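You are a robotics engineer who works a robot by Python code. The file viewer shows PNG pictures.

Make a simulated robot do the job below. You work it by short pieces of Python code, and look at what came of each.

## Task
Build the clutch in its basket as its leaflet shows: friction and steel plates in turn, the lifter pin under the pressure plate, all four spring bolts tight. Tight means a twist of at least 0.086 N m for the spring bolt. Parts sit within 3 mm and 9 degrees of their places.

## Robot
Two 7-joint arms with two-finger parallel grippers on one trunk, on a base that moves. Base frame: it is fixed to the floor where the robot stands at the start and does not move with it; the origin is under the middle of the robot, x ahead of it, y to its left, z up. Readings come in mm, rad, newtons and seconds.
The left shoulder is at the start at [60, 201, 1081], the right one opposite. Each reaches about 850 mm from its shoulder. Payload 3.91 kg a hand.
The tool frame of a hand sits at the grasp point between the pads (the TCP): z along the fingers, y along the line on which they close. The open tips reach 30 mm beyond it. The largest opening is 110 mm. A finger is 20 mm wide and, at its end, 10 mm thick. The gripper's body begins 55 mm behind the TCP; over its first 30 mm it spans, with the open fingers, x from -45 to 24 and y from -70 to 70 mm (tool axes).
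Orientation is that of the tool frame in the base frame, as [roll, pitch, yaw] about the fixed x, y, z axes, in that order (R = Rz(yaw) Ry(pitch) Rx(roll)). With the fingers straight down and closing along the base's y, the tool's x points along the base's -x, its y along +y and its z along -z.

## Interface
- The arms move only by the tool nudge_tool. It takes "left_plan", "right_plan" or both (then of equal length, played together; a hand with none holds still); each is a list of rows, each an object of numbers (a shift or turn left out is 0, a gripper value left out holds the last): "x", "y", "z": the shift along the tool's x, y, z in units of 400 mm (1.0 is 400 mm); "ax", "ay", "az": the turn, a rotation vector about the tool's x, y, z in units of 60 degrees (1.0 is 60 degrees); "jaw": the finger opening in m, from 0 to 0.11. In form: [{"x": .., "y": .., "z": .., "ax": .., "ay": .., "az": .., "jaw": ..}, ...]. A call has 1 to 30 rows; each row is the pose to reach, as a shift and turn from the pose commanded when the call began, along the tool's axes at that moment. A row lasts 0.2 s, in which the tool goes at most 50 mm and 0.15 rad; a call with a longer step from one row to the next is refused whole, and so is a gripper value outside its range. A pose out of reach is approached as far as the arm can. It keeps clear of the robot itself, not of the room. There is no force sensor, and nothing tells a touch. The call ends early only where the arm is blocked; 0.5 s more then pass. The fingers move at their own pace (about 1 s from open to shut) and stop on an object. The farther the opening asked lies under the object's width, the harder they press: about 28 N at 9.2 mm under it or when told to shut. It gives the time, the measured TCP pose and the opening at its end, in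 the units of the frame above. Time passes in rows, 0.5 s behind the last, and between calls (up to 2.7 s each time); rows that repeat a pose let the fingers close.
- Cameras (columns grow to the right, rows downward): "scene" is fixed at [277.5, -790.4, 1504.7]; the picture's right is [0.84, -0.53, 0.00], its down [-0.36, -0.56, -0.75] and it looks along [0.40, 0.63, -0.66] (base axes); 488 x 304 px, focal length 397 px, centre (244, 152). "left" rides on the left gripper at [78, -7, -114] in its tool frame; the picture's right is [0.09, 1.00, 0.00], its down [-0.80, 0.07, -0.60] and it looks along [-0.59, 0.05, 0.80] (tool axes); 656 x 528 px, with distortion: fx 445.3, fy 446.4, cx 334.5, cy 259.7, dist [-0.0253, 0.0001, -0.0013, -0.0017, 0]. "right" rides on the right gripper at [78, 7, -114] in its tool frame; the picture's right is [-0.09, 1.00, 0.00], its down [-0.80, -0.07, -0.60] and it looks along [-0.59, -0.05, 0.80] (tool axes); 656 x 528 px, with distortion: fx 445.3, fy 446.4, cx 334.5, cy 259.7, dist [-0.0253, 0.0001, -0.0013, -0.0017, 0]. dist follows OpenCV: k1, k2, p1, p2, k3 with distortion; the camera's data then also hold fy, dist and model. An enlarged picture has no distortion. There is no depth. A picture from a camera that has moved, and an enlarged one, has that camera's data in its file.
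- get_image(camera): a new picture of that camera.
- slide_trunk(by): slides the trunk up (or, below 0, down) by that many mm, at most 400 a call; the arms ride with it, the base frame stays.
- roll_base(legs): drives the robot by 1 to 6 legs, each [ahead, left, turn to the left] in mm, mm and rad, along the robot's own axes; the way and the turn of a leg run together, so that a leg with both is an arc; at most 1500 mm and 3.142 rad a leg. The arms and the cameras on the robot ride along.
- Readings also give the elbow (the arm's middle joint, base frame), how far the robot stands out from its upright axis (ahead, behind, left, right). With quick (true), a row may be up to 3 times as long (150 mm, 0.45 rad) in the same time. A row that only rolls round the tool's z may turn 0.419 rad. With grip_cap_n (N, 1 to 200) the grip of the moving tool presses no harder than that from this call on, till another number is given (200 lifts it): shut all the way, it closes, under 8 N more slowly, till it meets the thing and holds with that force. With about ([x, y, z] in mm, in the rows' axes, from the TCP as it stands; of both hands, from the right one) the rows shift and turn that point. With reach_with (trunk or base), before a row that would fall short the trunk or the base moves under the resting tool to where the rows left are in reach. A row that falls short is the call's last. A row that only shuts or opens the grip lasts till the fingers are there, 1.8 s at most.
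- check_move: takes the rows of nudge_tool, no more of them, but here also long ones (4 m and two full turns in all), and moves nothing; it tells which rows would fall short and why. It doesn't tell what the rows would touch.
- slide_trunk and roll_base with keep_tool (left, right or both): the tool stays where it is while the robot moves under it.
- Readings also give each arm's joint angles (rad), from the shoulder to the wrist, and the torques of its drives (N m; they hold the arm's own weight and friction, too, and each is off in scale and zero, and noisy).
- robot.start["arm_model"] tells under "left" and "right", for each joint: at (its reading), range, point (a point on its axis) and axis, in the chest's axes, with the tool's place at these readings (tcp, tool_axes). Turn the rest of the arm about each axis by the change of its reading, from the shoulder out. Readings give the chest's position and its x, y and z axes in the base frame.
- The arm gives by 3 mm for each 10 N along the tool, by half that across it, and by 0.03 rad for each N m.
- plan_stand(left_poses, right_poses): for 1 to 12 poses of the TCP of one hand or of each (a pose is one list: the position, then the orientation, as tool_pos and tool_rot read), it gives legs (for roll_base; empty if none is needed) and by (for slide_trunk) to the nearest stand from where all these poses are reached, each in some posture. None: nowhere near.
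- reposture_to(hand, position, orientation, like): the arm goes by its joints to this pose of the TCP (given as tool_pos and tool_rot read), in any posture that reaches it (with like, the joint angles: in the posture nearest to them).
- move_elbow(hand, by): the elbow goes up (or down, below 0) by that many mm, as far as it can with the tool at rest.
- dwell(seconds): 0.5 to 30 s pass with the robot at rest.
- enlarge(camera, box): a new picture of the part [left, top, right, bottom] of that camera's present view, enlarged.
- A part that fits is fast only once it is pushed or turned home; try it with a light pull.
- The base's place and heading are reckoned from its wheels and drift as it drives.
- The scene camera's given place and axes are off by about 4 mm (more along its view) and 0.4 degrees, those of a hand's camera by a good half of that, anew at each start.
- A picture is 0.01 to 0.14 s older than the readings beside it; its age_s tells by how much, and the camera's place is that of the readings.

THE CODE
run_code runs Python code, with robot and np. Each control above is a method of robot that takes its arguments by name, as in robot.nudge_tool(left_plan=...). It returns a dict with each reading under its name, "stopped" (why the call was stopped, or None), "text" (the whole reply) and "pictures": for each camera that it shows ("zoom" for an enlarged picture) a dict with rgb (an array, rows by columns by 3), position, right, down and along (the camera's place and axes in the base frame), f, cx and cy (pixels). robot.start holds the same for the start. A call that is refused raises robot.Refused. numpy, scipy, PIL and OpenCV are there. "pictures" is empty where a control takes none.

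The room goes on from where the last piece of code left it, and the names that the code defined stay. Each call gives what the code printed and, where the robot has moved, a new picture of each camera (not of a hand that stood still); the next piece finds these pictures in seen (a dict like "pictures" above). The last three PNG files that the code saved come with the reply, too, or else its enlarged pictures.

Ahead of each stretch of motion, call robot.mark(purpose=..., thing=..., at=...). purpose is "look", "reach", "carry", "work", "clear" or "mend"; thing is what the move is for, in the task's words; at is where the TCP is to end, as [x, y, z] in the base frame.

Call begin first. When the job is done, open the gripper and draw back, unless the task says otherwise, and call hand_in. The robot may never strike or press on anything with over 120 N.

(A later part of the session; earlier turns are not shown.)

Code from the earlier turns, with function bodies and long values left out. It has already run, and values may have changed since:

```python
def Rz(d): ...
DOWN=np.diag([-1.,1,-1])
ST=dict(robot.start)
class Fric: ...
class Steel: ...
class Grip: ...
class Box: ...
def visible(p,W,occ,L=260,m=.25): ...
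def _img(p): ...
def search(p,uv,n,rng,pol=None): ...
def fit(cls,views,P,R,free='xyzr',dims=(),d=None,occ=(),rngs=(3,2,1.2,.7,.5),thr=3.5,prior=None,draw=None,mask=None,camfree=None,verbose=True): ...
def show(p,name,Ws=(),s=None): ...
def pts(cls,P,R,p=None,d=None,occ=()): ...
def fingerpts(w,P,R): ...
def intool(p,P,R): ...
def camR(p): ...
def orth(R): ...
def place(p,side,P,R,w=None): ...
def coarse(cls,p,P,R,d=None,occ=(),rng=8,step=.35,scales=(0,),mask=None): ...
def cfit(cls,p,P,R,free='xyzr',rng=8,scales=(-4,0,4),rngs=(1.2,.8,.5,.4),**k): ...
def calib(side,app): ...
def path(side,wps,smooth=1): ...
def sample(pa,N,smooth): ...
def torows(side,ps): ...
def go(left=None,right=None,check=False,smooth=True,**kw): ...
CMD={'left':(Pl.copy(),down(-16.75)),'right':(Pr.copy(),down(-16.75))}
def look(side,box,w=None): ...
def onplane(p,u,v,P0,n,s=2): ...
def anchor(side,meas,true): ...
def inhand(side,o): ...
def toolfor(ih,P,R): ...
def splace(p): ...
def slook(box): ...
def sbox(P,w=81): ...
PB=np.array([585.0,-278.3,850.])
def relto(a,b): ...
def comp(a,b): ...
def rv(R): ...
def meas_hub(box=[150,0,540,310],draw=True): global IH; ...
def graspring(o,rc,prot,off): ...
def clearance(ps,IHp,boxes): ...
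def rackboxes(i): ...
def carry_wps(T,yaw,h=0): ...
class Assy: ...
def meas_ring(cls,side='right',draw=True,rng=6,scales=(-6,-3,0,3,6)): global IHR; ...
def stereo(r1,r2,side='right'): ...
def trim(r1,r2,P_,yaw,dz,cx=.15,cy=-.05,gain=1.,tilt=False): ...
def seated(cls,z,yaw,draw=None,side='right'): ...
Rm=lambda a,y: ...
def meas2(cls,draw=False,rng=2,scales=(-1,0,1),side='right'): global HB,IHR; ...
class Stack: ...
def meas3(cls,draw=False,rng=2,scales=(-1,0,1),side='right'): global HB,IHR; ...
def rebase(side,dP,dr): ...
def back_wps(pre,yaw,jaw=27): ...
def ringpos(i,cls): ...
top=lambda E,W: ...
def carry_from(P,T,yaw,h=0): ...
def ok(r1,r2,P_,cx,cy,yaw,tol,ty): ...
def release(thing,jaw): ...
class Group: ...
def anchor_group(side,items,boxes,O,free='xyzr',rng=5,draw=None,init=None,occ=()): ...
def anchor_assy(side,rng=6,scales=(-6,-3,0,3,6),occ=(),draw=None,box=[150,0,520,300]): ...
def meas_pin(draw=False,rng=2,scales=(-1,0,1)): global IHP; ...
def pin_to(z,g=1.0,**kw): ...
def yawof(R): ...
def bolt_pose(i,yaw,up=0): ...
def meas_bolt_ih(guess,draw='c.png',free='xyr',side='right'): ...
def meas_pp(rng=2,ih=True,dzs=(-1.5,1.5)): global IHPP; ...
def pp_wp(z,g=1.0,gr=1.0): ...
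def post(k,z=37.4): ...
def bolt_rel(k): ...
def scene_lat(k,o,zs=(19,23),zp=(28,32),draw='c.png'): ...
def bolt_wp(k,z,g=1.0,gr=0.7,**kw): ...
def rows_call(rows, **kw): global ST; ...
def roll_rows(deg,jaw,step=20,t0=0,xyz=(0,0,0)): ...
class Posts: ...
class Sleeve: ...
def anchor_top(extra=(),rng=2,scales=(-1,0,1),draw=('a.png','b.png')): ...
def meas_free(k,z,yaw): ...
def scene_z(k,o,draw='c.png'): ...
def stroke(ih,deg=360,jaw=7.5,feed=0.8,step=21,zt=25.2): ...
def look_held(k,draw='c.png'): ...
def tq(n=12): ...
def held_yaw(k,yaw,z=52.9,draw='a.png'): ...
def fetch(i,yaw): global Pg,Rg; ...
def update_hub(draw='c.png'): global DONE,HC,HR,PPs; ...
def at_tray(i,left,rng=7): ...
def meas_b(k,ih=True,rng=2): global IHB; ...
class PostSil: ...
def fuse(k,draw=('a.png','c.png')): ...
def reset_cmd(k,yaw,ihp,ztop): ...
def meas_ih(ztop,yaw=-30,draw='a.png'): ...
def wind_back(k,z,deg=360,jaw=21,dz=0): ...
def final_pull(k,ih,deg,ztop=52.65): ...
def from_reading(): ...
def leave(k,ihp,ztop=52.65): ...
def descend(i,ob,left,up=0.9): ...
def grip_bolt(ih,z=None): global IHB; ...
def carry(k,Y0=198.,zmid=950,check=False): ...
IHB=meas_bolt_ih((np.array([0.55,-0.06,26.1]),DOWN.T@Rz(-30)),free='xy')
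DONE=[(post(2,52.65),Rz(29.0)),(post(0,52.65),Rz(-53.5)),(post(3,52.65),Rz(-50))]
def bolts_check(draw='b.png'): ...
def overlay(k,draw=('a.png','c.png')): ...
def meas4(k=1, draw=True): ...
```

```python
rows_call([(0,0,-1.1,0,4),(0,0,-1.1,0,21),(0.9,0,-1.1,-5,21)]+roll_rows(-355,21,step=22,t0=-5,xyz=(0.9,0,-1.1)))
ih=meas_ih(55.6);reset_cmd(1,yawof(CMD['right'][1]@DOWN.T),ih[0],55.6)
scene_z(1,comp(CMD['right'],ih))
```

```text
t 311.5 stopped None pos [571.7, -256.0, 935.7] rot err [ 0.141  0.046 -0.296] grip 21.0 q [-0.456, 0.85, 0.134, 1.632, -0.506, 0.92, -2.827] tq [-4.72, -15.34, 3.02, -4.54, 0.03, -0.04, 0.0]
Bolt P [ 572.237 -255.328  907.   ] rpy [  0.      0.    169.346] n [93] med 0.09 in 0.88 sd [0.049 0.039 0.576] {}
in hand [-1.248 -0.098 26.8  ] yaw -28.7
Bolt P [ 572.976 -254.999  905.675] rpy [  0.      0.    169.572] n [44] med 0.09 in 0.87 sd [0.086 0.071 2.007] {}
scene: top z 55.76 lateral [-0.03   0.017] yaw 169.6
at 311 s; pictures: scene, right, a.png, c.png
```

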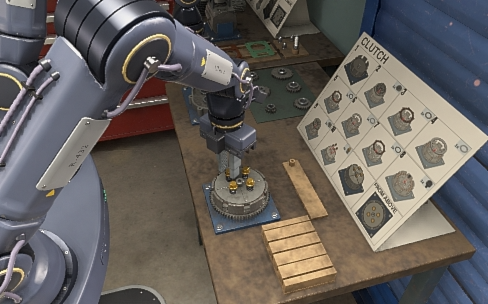

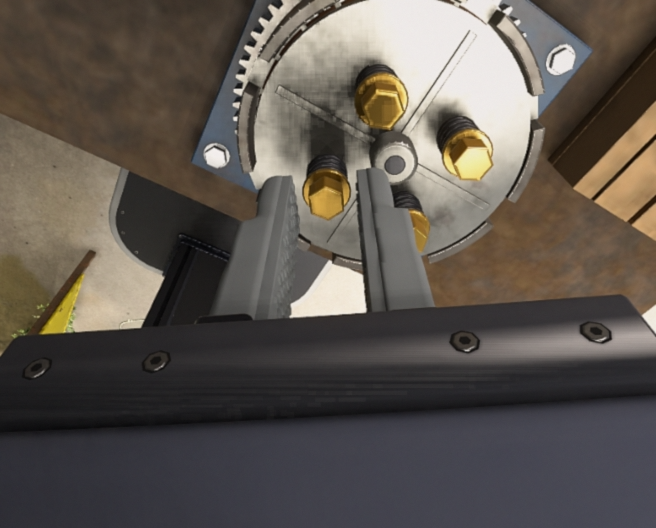

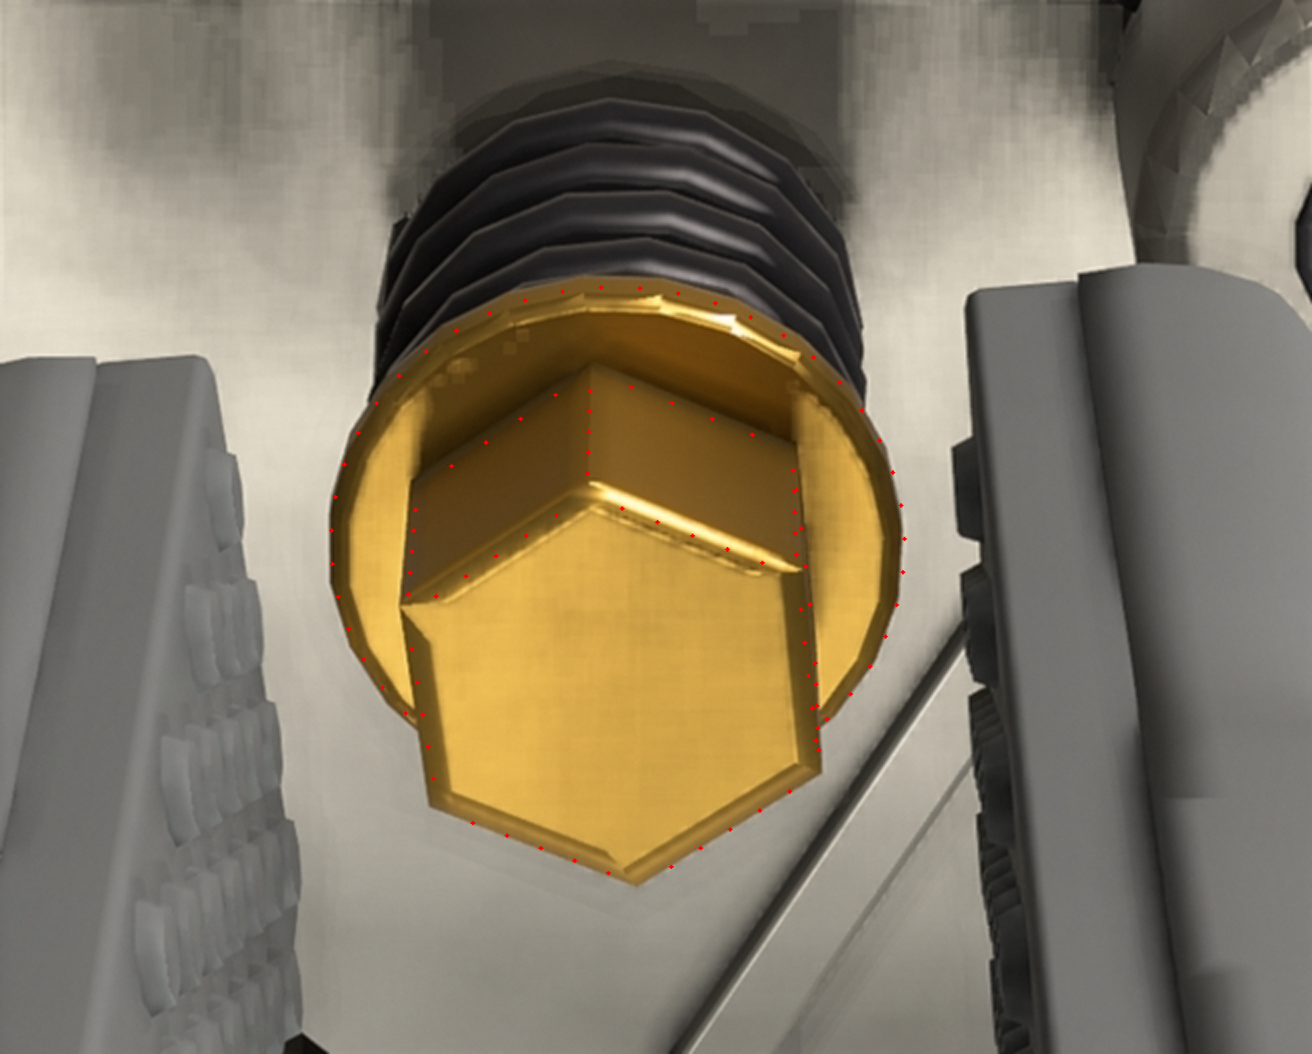

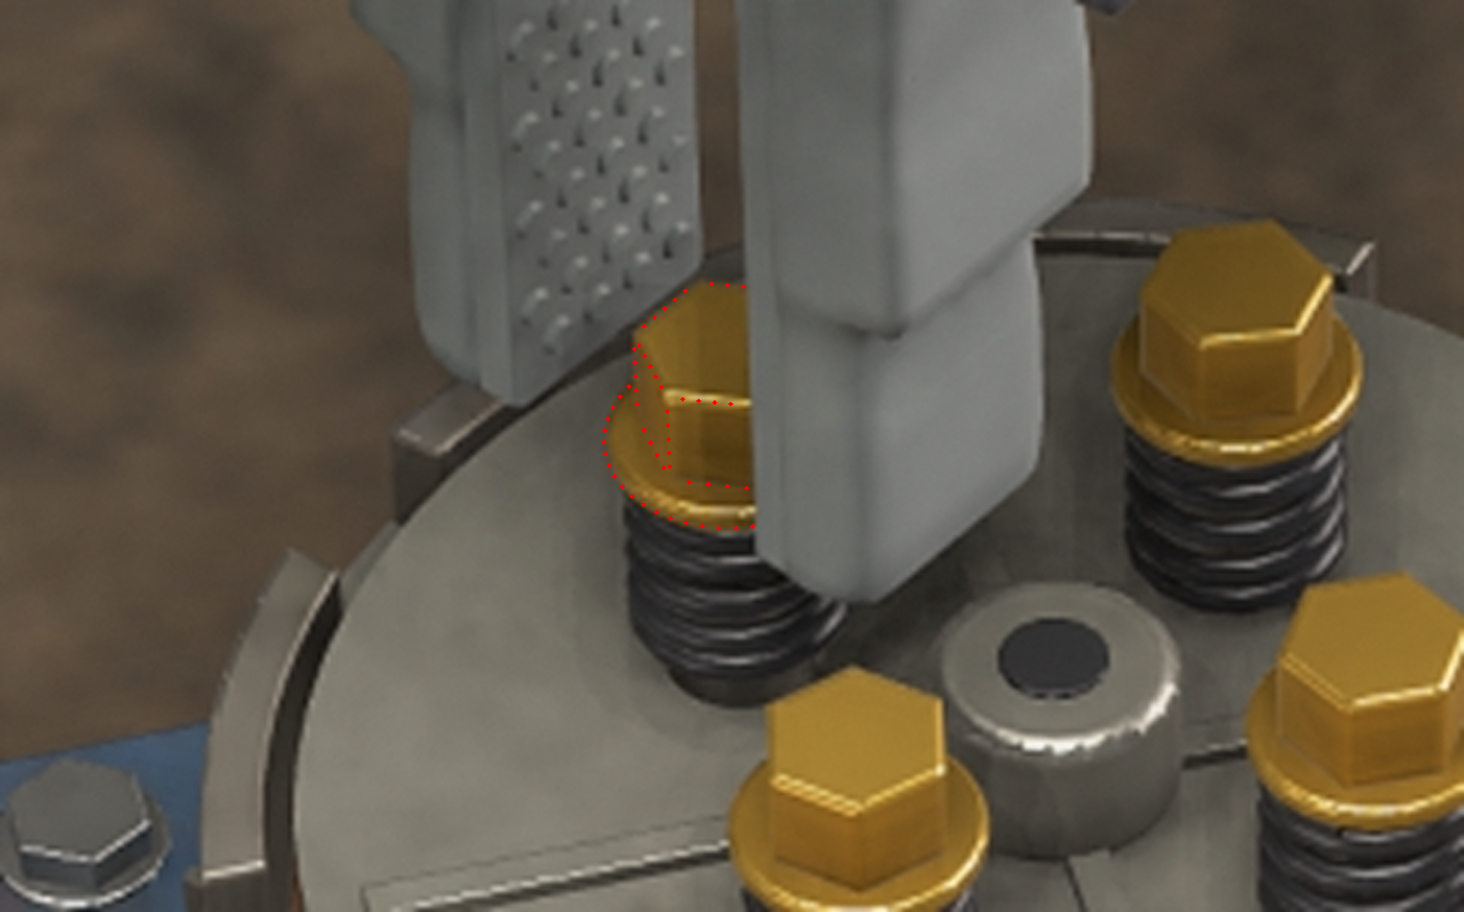

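```python
r=stroke(ih,feed=0.9,zt=25.5)
ih=wind_back(1,54.6)
```

```text
trim [0.   0.   0.65] 0
t 317.0 stopped None pos [571.9, -255.9, 933.4] rot err [-0.087 -0.028 -0.467] grip 11.4 q [-1.274, 1.337, -1.25, 1.632, 0.979, 1.164, 2.393] tq [-3.6, -16.17, -5.49, -4.04, 0.09, -0.35, -0.02]
t 321.9 stopped None pos [571.9, -256.1, 933.3] rot err [-0.087 -0.028 -0.525] grip 20.9 q [-0.461, 0.852, 0.126, 1.632, -0.503, 0.92, -2.826] tq [-5.13, -14.92, 2.47, -4.68, 0.14, -0.08, 0.08]
Bolt P [ 573.854 -254.817  905.45 ] rpy [  0.      0.    169.212] n [96] med 0.10 in 0.98 sd [0.065 0.042 0.602] {}
in hand [-0.319 -0.081 25.4  ] yaw -28.8
Bolt P [ 573.316 -255.032  904.675] rpy [  0.      0.    174.318] n [44] med 0.08 in 0.94 sd [0.065 0.079 1.27 ] {}
scene: top z 54.89 lateral [ 0.243 -0.136] yaw 174.3
at 322 s; pictures: scene, a.png, c.png
```

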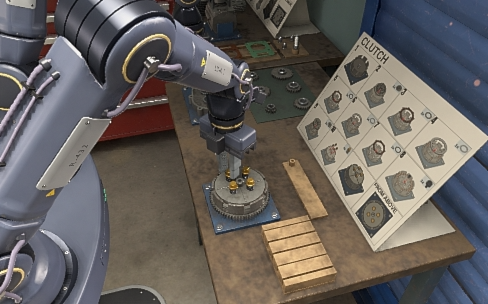

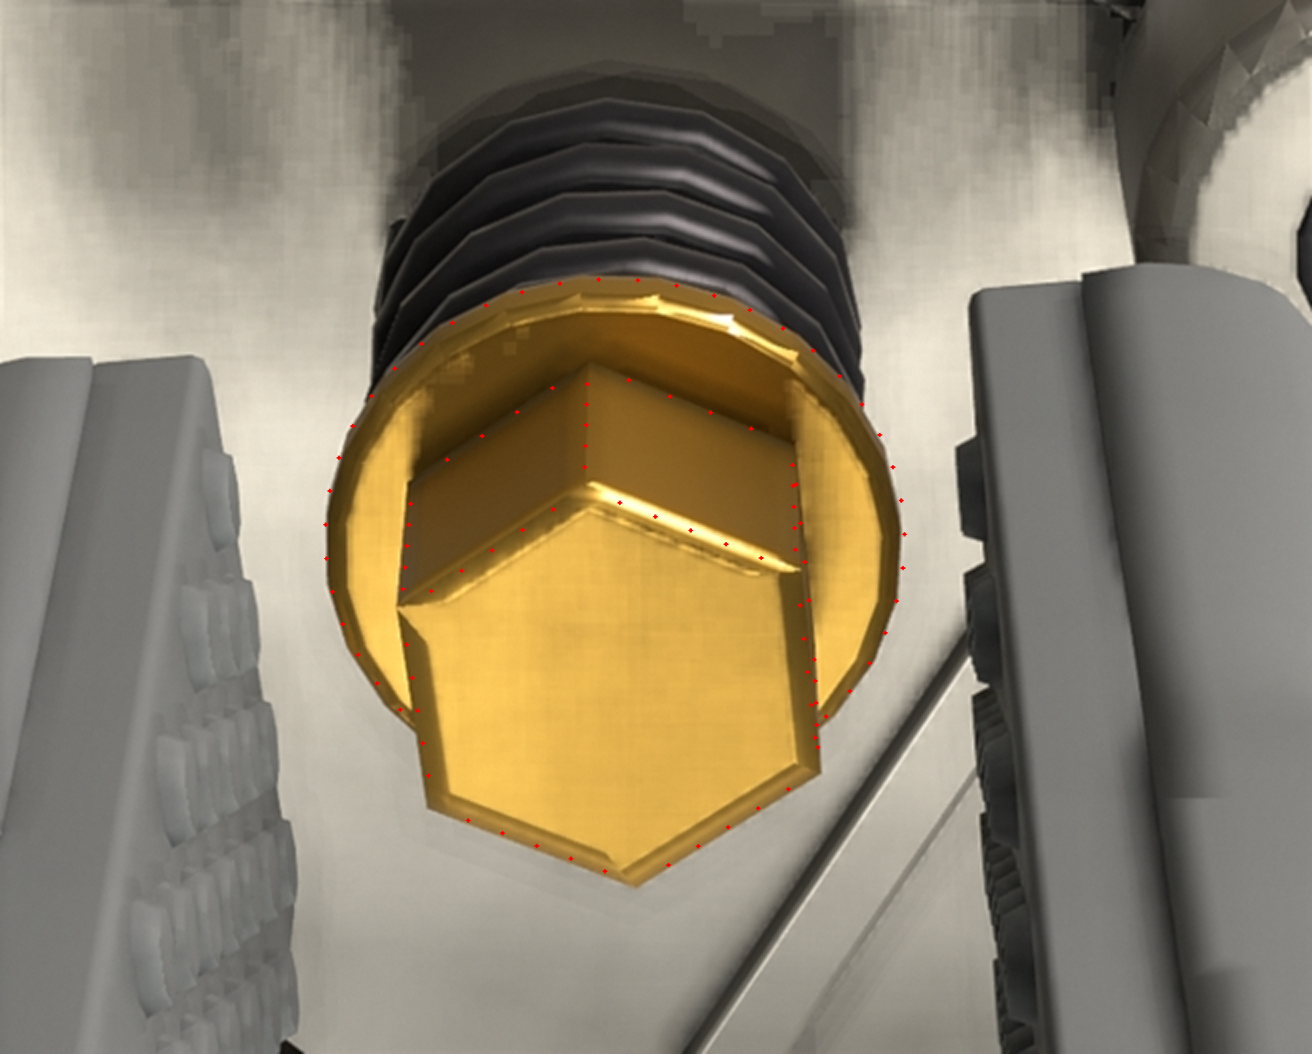

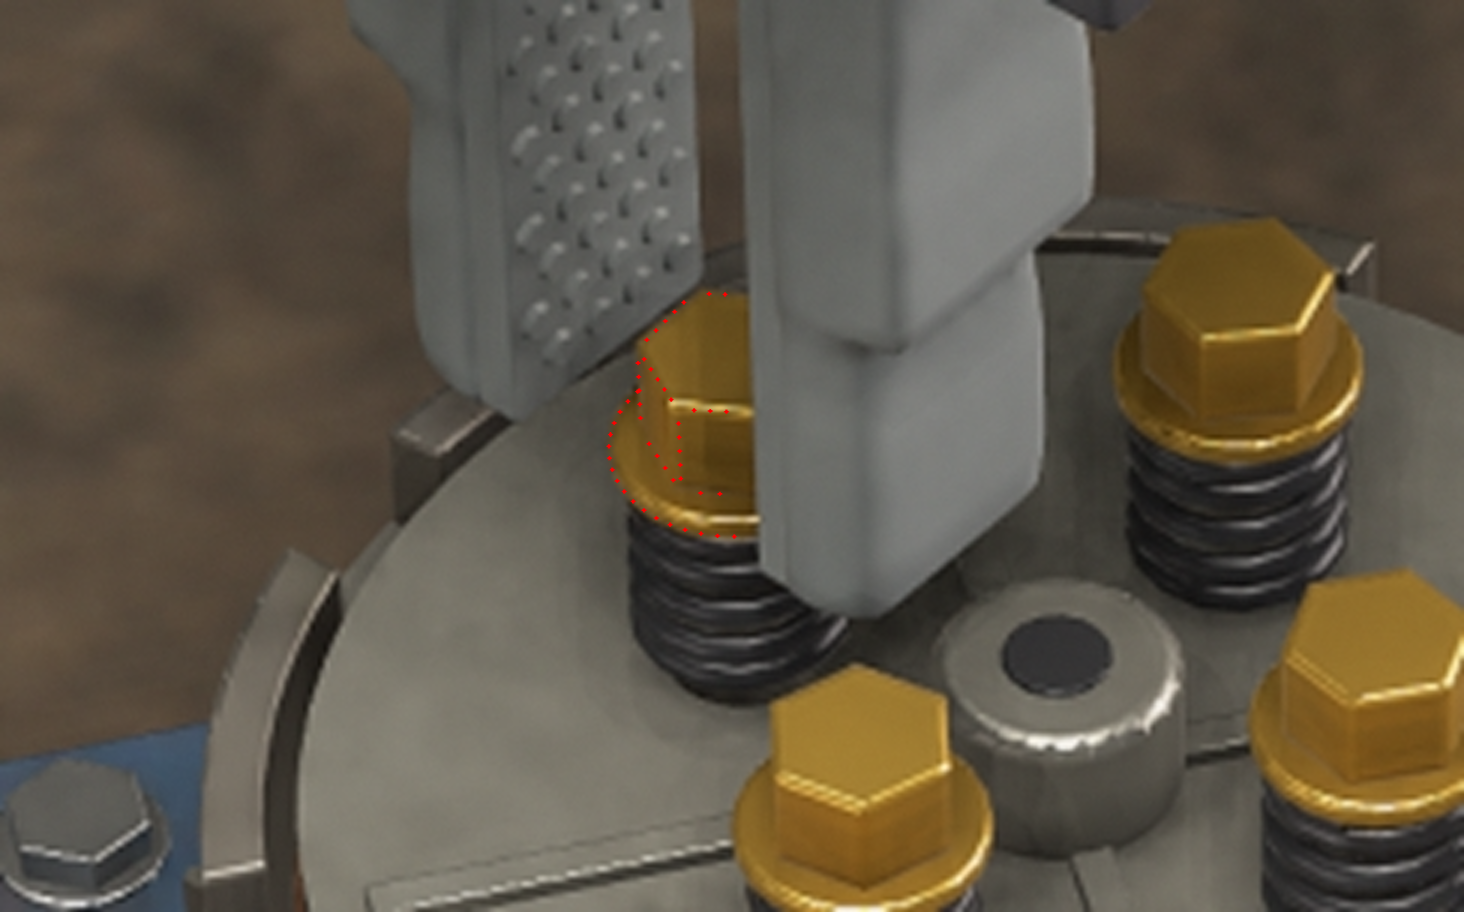

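```python
r=stroke(ih,feed=0.9,zt=25.5)
ih=wind_back(1,53.6)
```

```text
trim [0. 0. 0.] 0
t 327.1 stopped None pos [570.0, -255.8, 932.9] rot err [-0.02   0.174 -0.468] grip 11.2 q [-1.272, 1.344, -1.253, 1.632, 0.988, 1.171, 2.386] tq [-4.31, -16.05, -4.76, -3.57, 0.12, 0.09, -0.02]
t 331.8 stopped None pos [569.3, -256.1, 933.9] rot err [-0.377 -0.061 -0.238] grip 21.3 q [-0.464, 0.85, 0.124, 1.635, -0.506, 0.918, -2.826] tq [-4.6, -14.76, 2.85, -4.95, 0.01, 0.06, 0.02]
Bolt P [ 573.342 -254.789  902.1  ] rpy [  0.      0.    169.155] n [98] med 0.09 in 0.94 sd [0.045 0.04  0.563] {}
in hand [ 0.131 -0.249 27.   ] yaw -28.8
Bolt P [ 572.818 -254.998  903.675] rpy [  0.      0.    173.707] n [46] med 0.08 in 0.92 sd [0.068 0.096 1.037] {}
scene: top z 53.68 lateral [-0.151  0.084] yaw 173.7
at 332 s; pictures: scene, a.png, c.png
```

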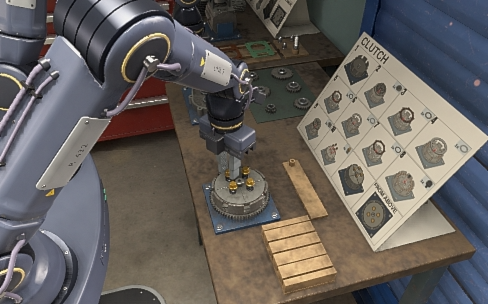

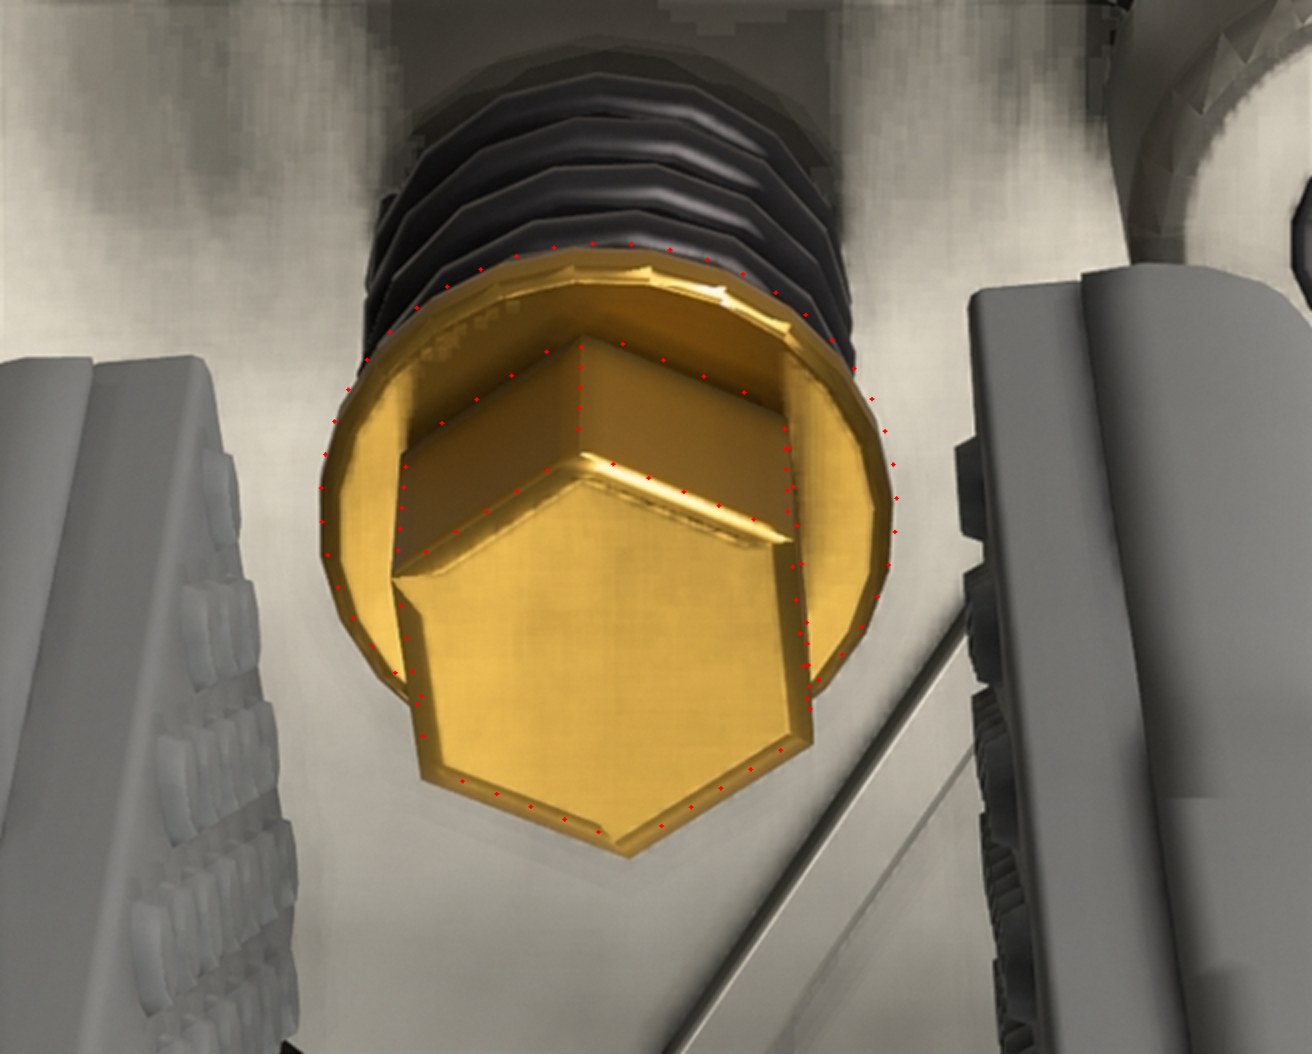

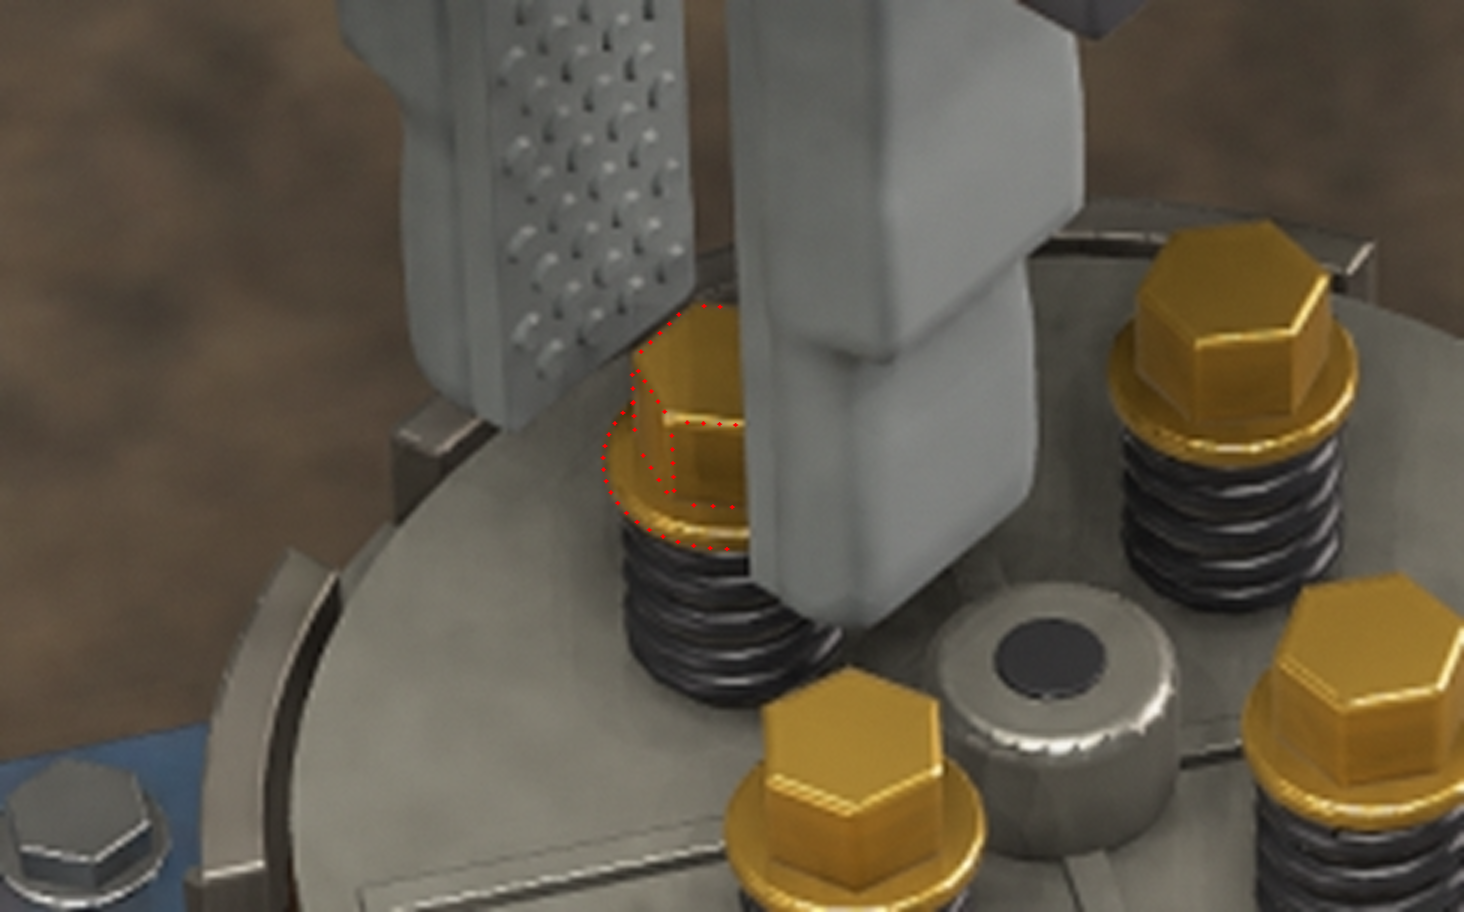

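```python
ih=(np.array([0.6,-0.25,26.1]),ih[1])
r=stroke(ih,feed=0.9,zt=25.5)
ih=wind_back(1,52.7,deg=180)
```

```text
trim [0.7 0.  0. ] 0
t 337.2 stopped None pos [570.7, -255.5, 932.9] rot err [ 0.106  0.155 -0.353] grip 11.2 q [-1.276, 1.351, -1.262, 1.63, 0.997, 1.18, 2.382] tq [-3.55, -16.01, -5.22, -4.17, 0.17, -0.24, -0.01]
t 340.3 stopped None pos [571.1, -255.5, 932.5] rot err [-0.038  0.229 -0.204] grip 21.3 q [-0.972, 0.965, -0.634, 1.627, 0.274, 0.866, -0.274] tq [-3.88, -14.45, -0.93, -5.12, -0.02, 0.11, 0.02]
Bolt P [ 573.184 -255.012  903.2  ] rpy [  0.      0.    -10.549] n [94] med 0.07 in 0.92 sd [0.042 0.037 0.863] {}
in hand [-1.262 -0.047 26.5  ] yaw -28.5
Bolt P [ 572.91  -254.741  902.775] rpy [ 0.     0.    -9.422] n [39] med 0.12 in 0.86 sd [0.091 0.105 2.684] {}
scene: top z 53.04 lateral [-0.19   0.106] yaw -9.4
at 340 s; pictures: scene, right, a.png, c.png
```

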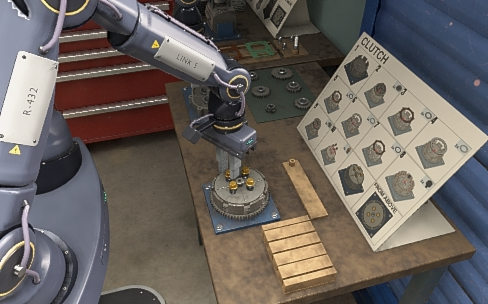

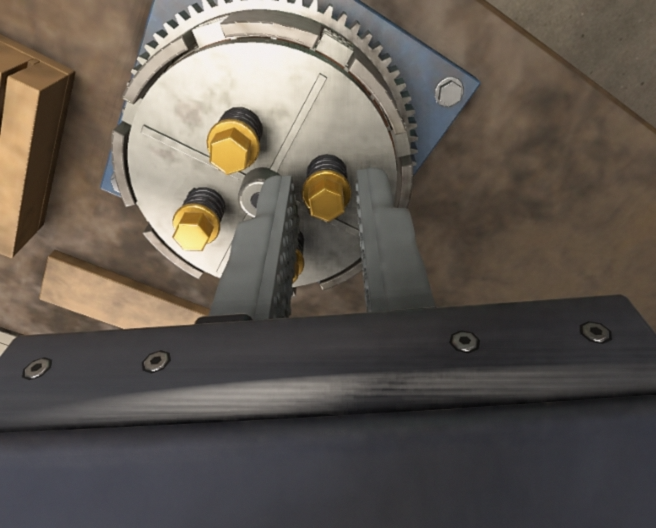

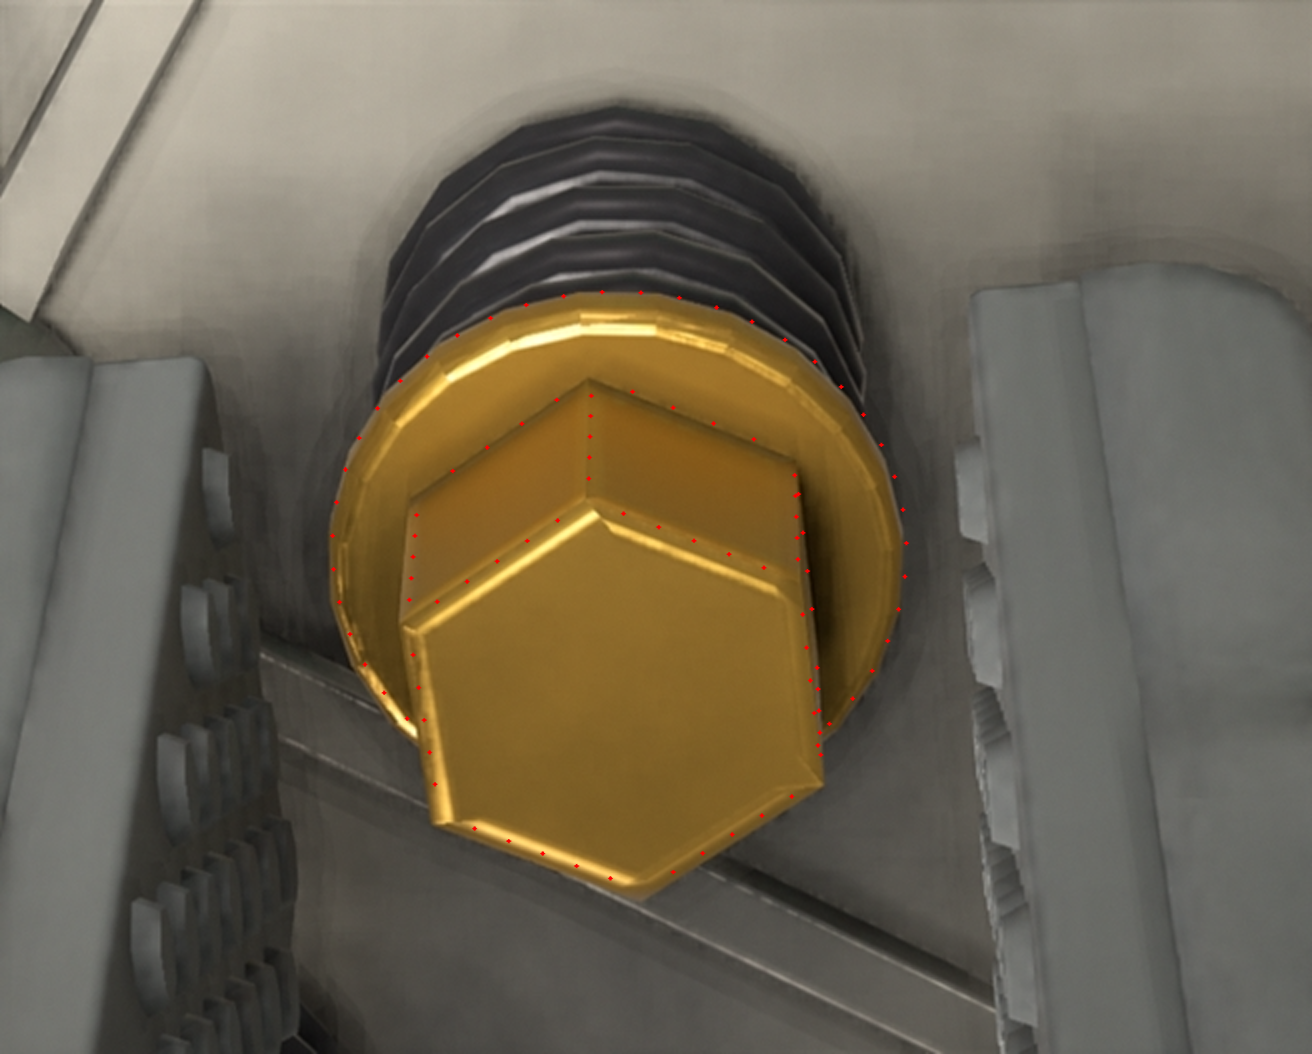

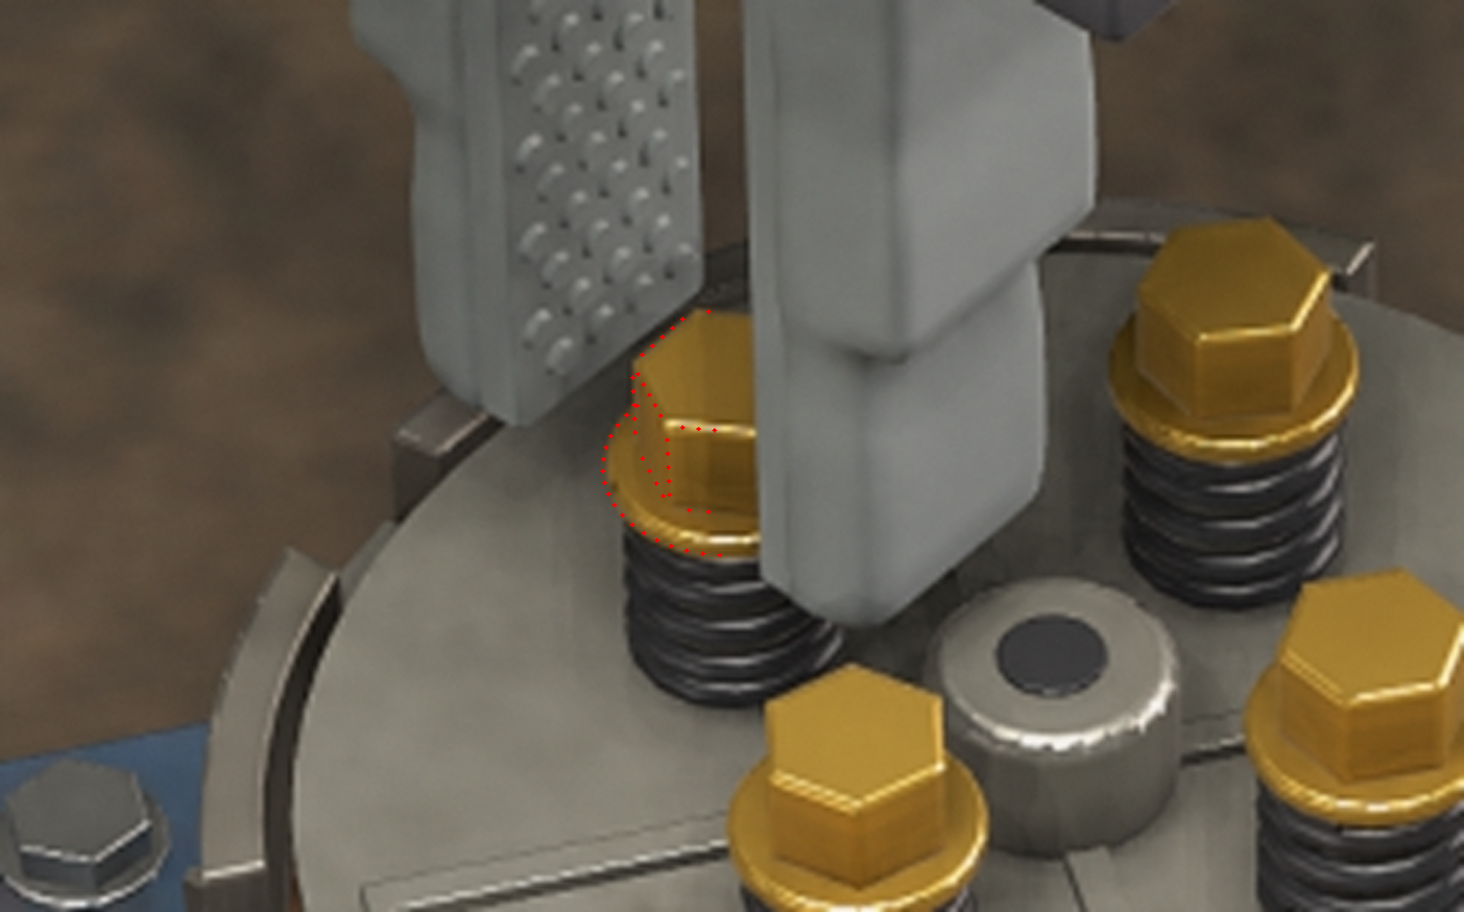

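```python
s=(0,0,0.6)
r=rows_call([(*s,0,16),(*s,0,1)]+roll_rows(41,1,step=7,xyz=s))
ih=meas_ih(52.65,draw='b.png')
```

```text
t 343.1 stopped None pos [570.8, -254.8, 932.8] rot err [ 0.029  0.299 -0.239] grip 11.0 q [-1.075, 1.045, -0.812, 1.625, 0.483, 0.915, 0.286] tq [-3.38, -13.64, -2.98, -5.41, 0.21, -0.4, 0.25]
Bolt P [ 573.543 -255.748  901.75 ] rpy [  0.      0.    -49.802] n [29] med 0.05 in 0.97 sd [0.066 0.099 1.966] {}
in hand [-1.869 -0.151 26.85 ] yaw -26.8
at 343 s; pictures: scene, right, b.png
```

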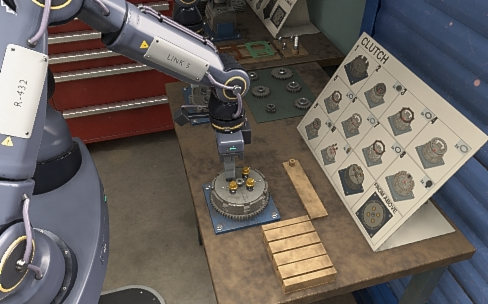

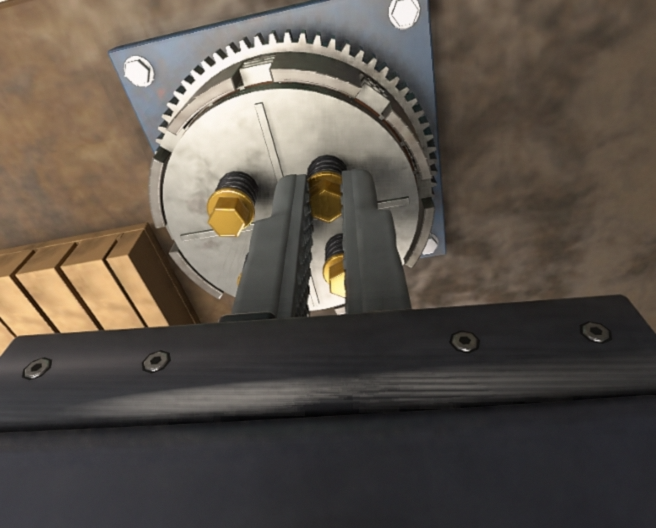

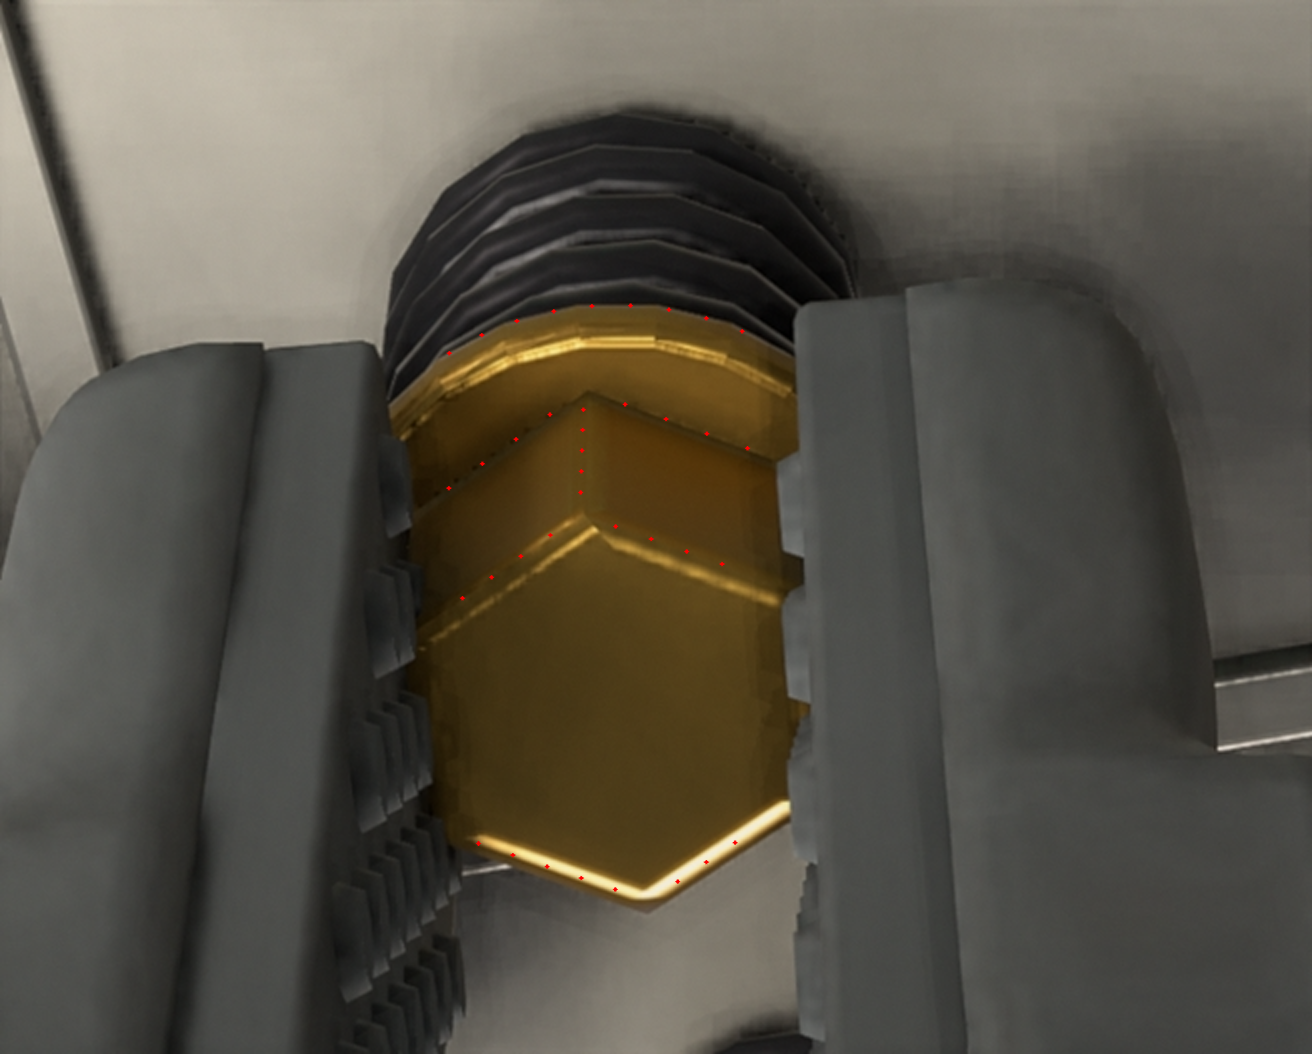

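```python
DONE.append((post(1,52.65),Rz(-51)))
leave(1,np.array([-1.3,-0.1,25.8]))
P0,R0=CMD['right'];P1=P0+np.array([-5,0,75])
robot.mark(purpose='clear',thing='finished clutch',at=[float(v) for v in P1])
go(right=[dict(P=P0,R=R0,jaw=22,n=3),dict(P=P0+[0,0,20],R=R0,jaw=22,v=14),dict(P=P1,R=R0,jaw=40,v=25)])
for k in range(4):
    b=[d for d in DONE if np.linalg.norm((d[0]-post(k))[:2])<3][0]
    scene_z(k,b)
ps=slook(sbox(PB+[0,0,25],w=80));show(ps,'a.png',[])
p=look('right',[160,0,480,260]);show(p,'b.png',[])
print(ST['right_tool_pos'],ST['left_tool_pos'],ST['right_grip_width'],ST['left_grip_width'])
```

```text
right rows 8 t 345.4 cmd [ 566.878 -254.489 1003.453] read-cmd [-0.378 -2.011  3.447] [ 0.077 -0.314 -0.   ] grip 40.0 q [-1.155, 0.915, -0.883, 1.585, 0.396, 1.077, 0.349] tq [-4.15, -13.09, -2.25, -5.57, -0.02, 0.1, 0.08]
Bolt P [ 608.299 -266.159  902.462] rpy [  0.      0.    -54.373] n [89] med 0.12 in 0.88 sd [0.063 0.075 0.789] {}
scene: top z 52.54 lateral [ 0.146 -0.093] yaw -54.4
Bolt P [ 573.028 -255.337  902.725] rpy [  0.      0.    -50.876] n [84] med 0.11 in 0.89 sd [0.054 0.079 0.929] {}
scene: top z 52.54 lateral [ 0.154 -0.086] yaw -50.9
Bolt P [ 561.988 -290.313  902.725] rpy [ 0.     0.    29.803] n [93] med 0.11 in 0.83 sd [0.045 0.058 0.893] {}
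scene: top z 52.69 lateral [ 0.083 -0.048] yaw 29.8
Bolt P [ 597.128 -301.495  902.725] rpy [  0.      0.    -49.872] n [86] med 0.10 in 0.89 sd [0.049 0.061 0.851] {}
scene: top z 52.57 lateral [ 0.141 -0.094] yaw -49.9
[566.5, -256.5, 1006.9] [627.9, 9.6, 1001.4] 40.0 27.1
at 345 s; pictures: scene, right, c.png, a.png, b.png
```

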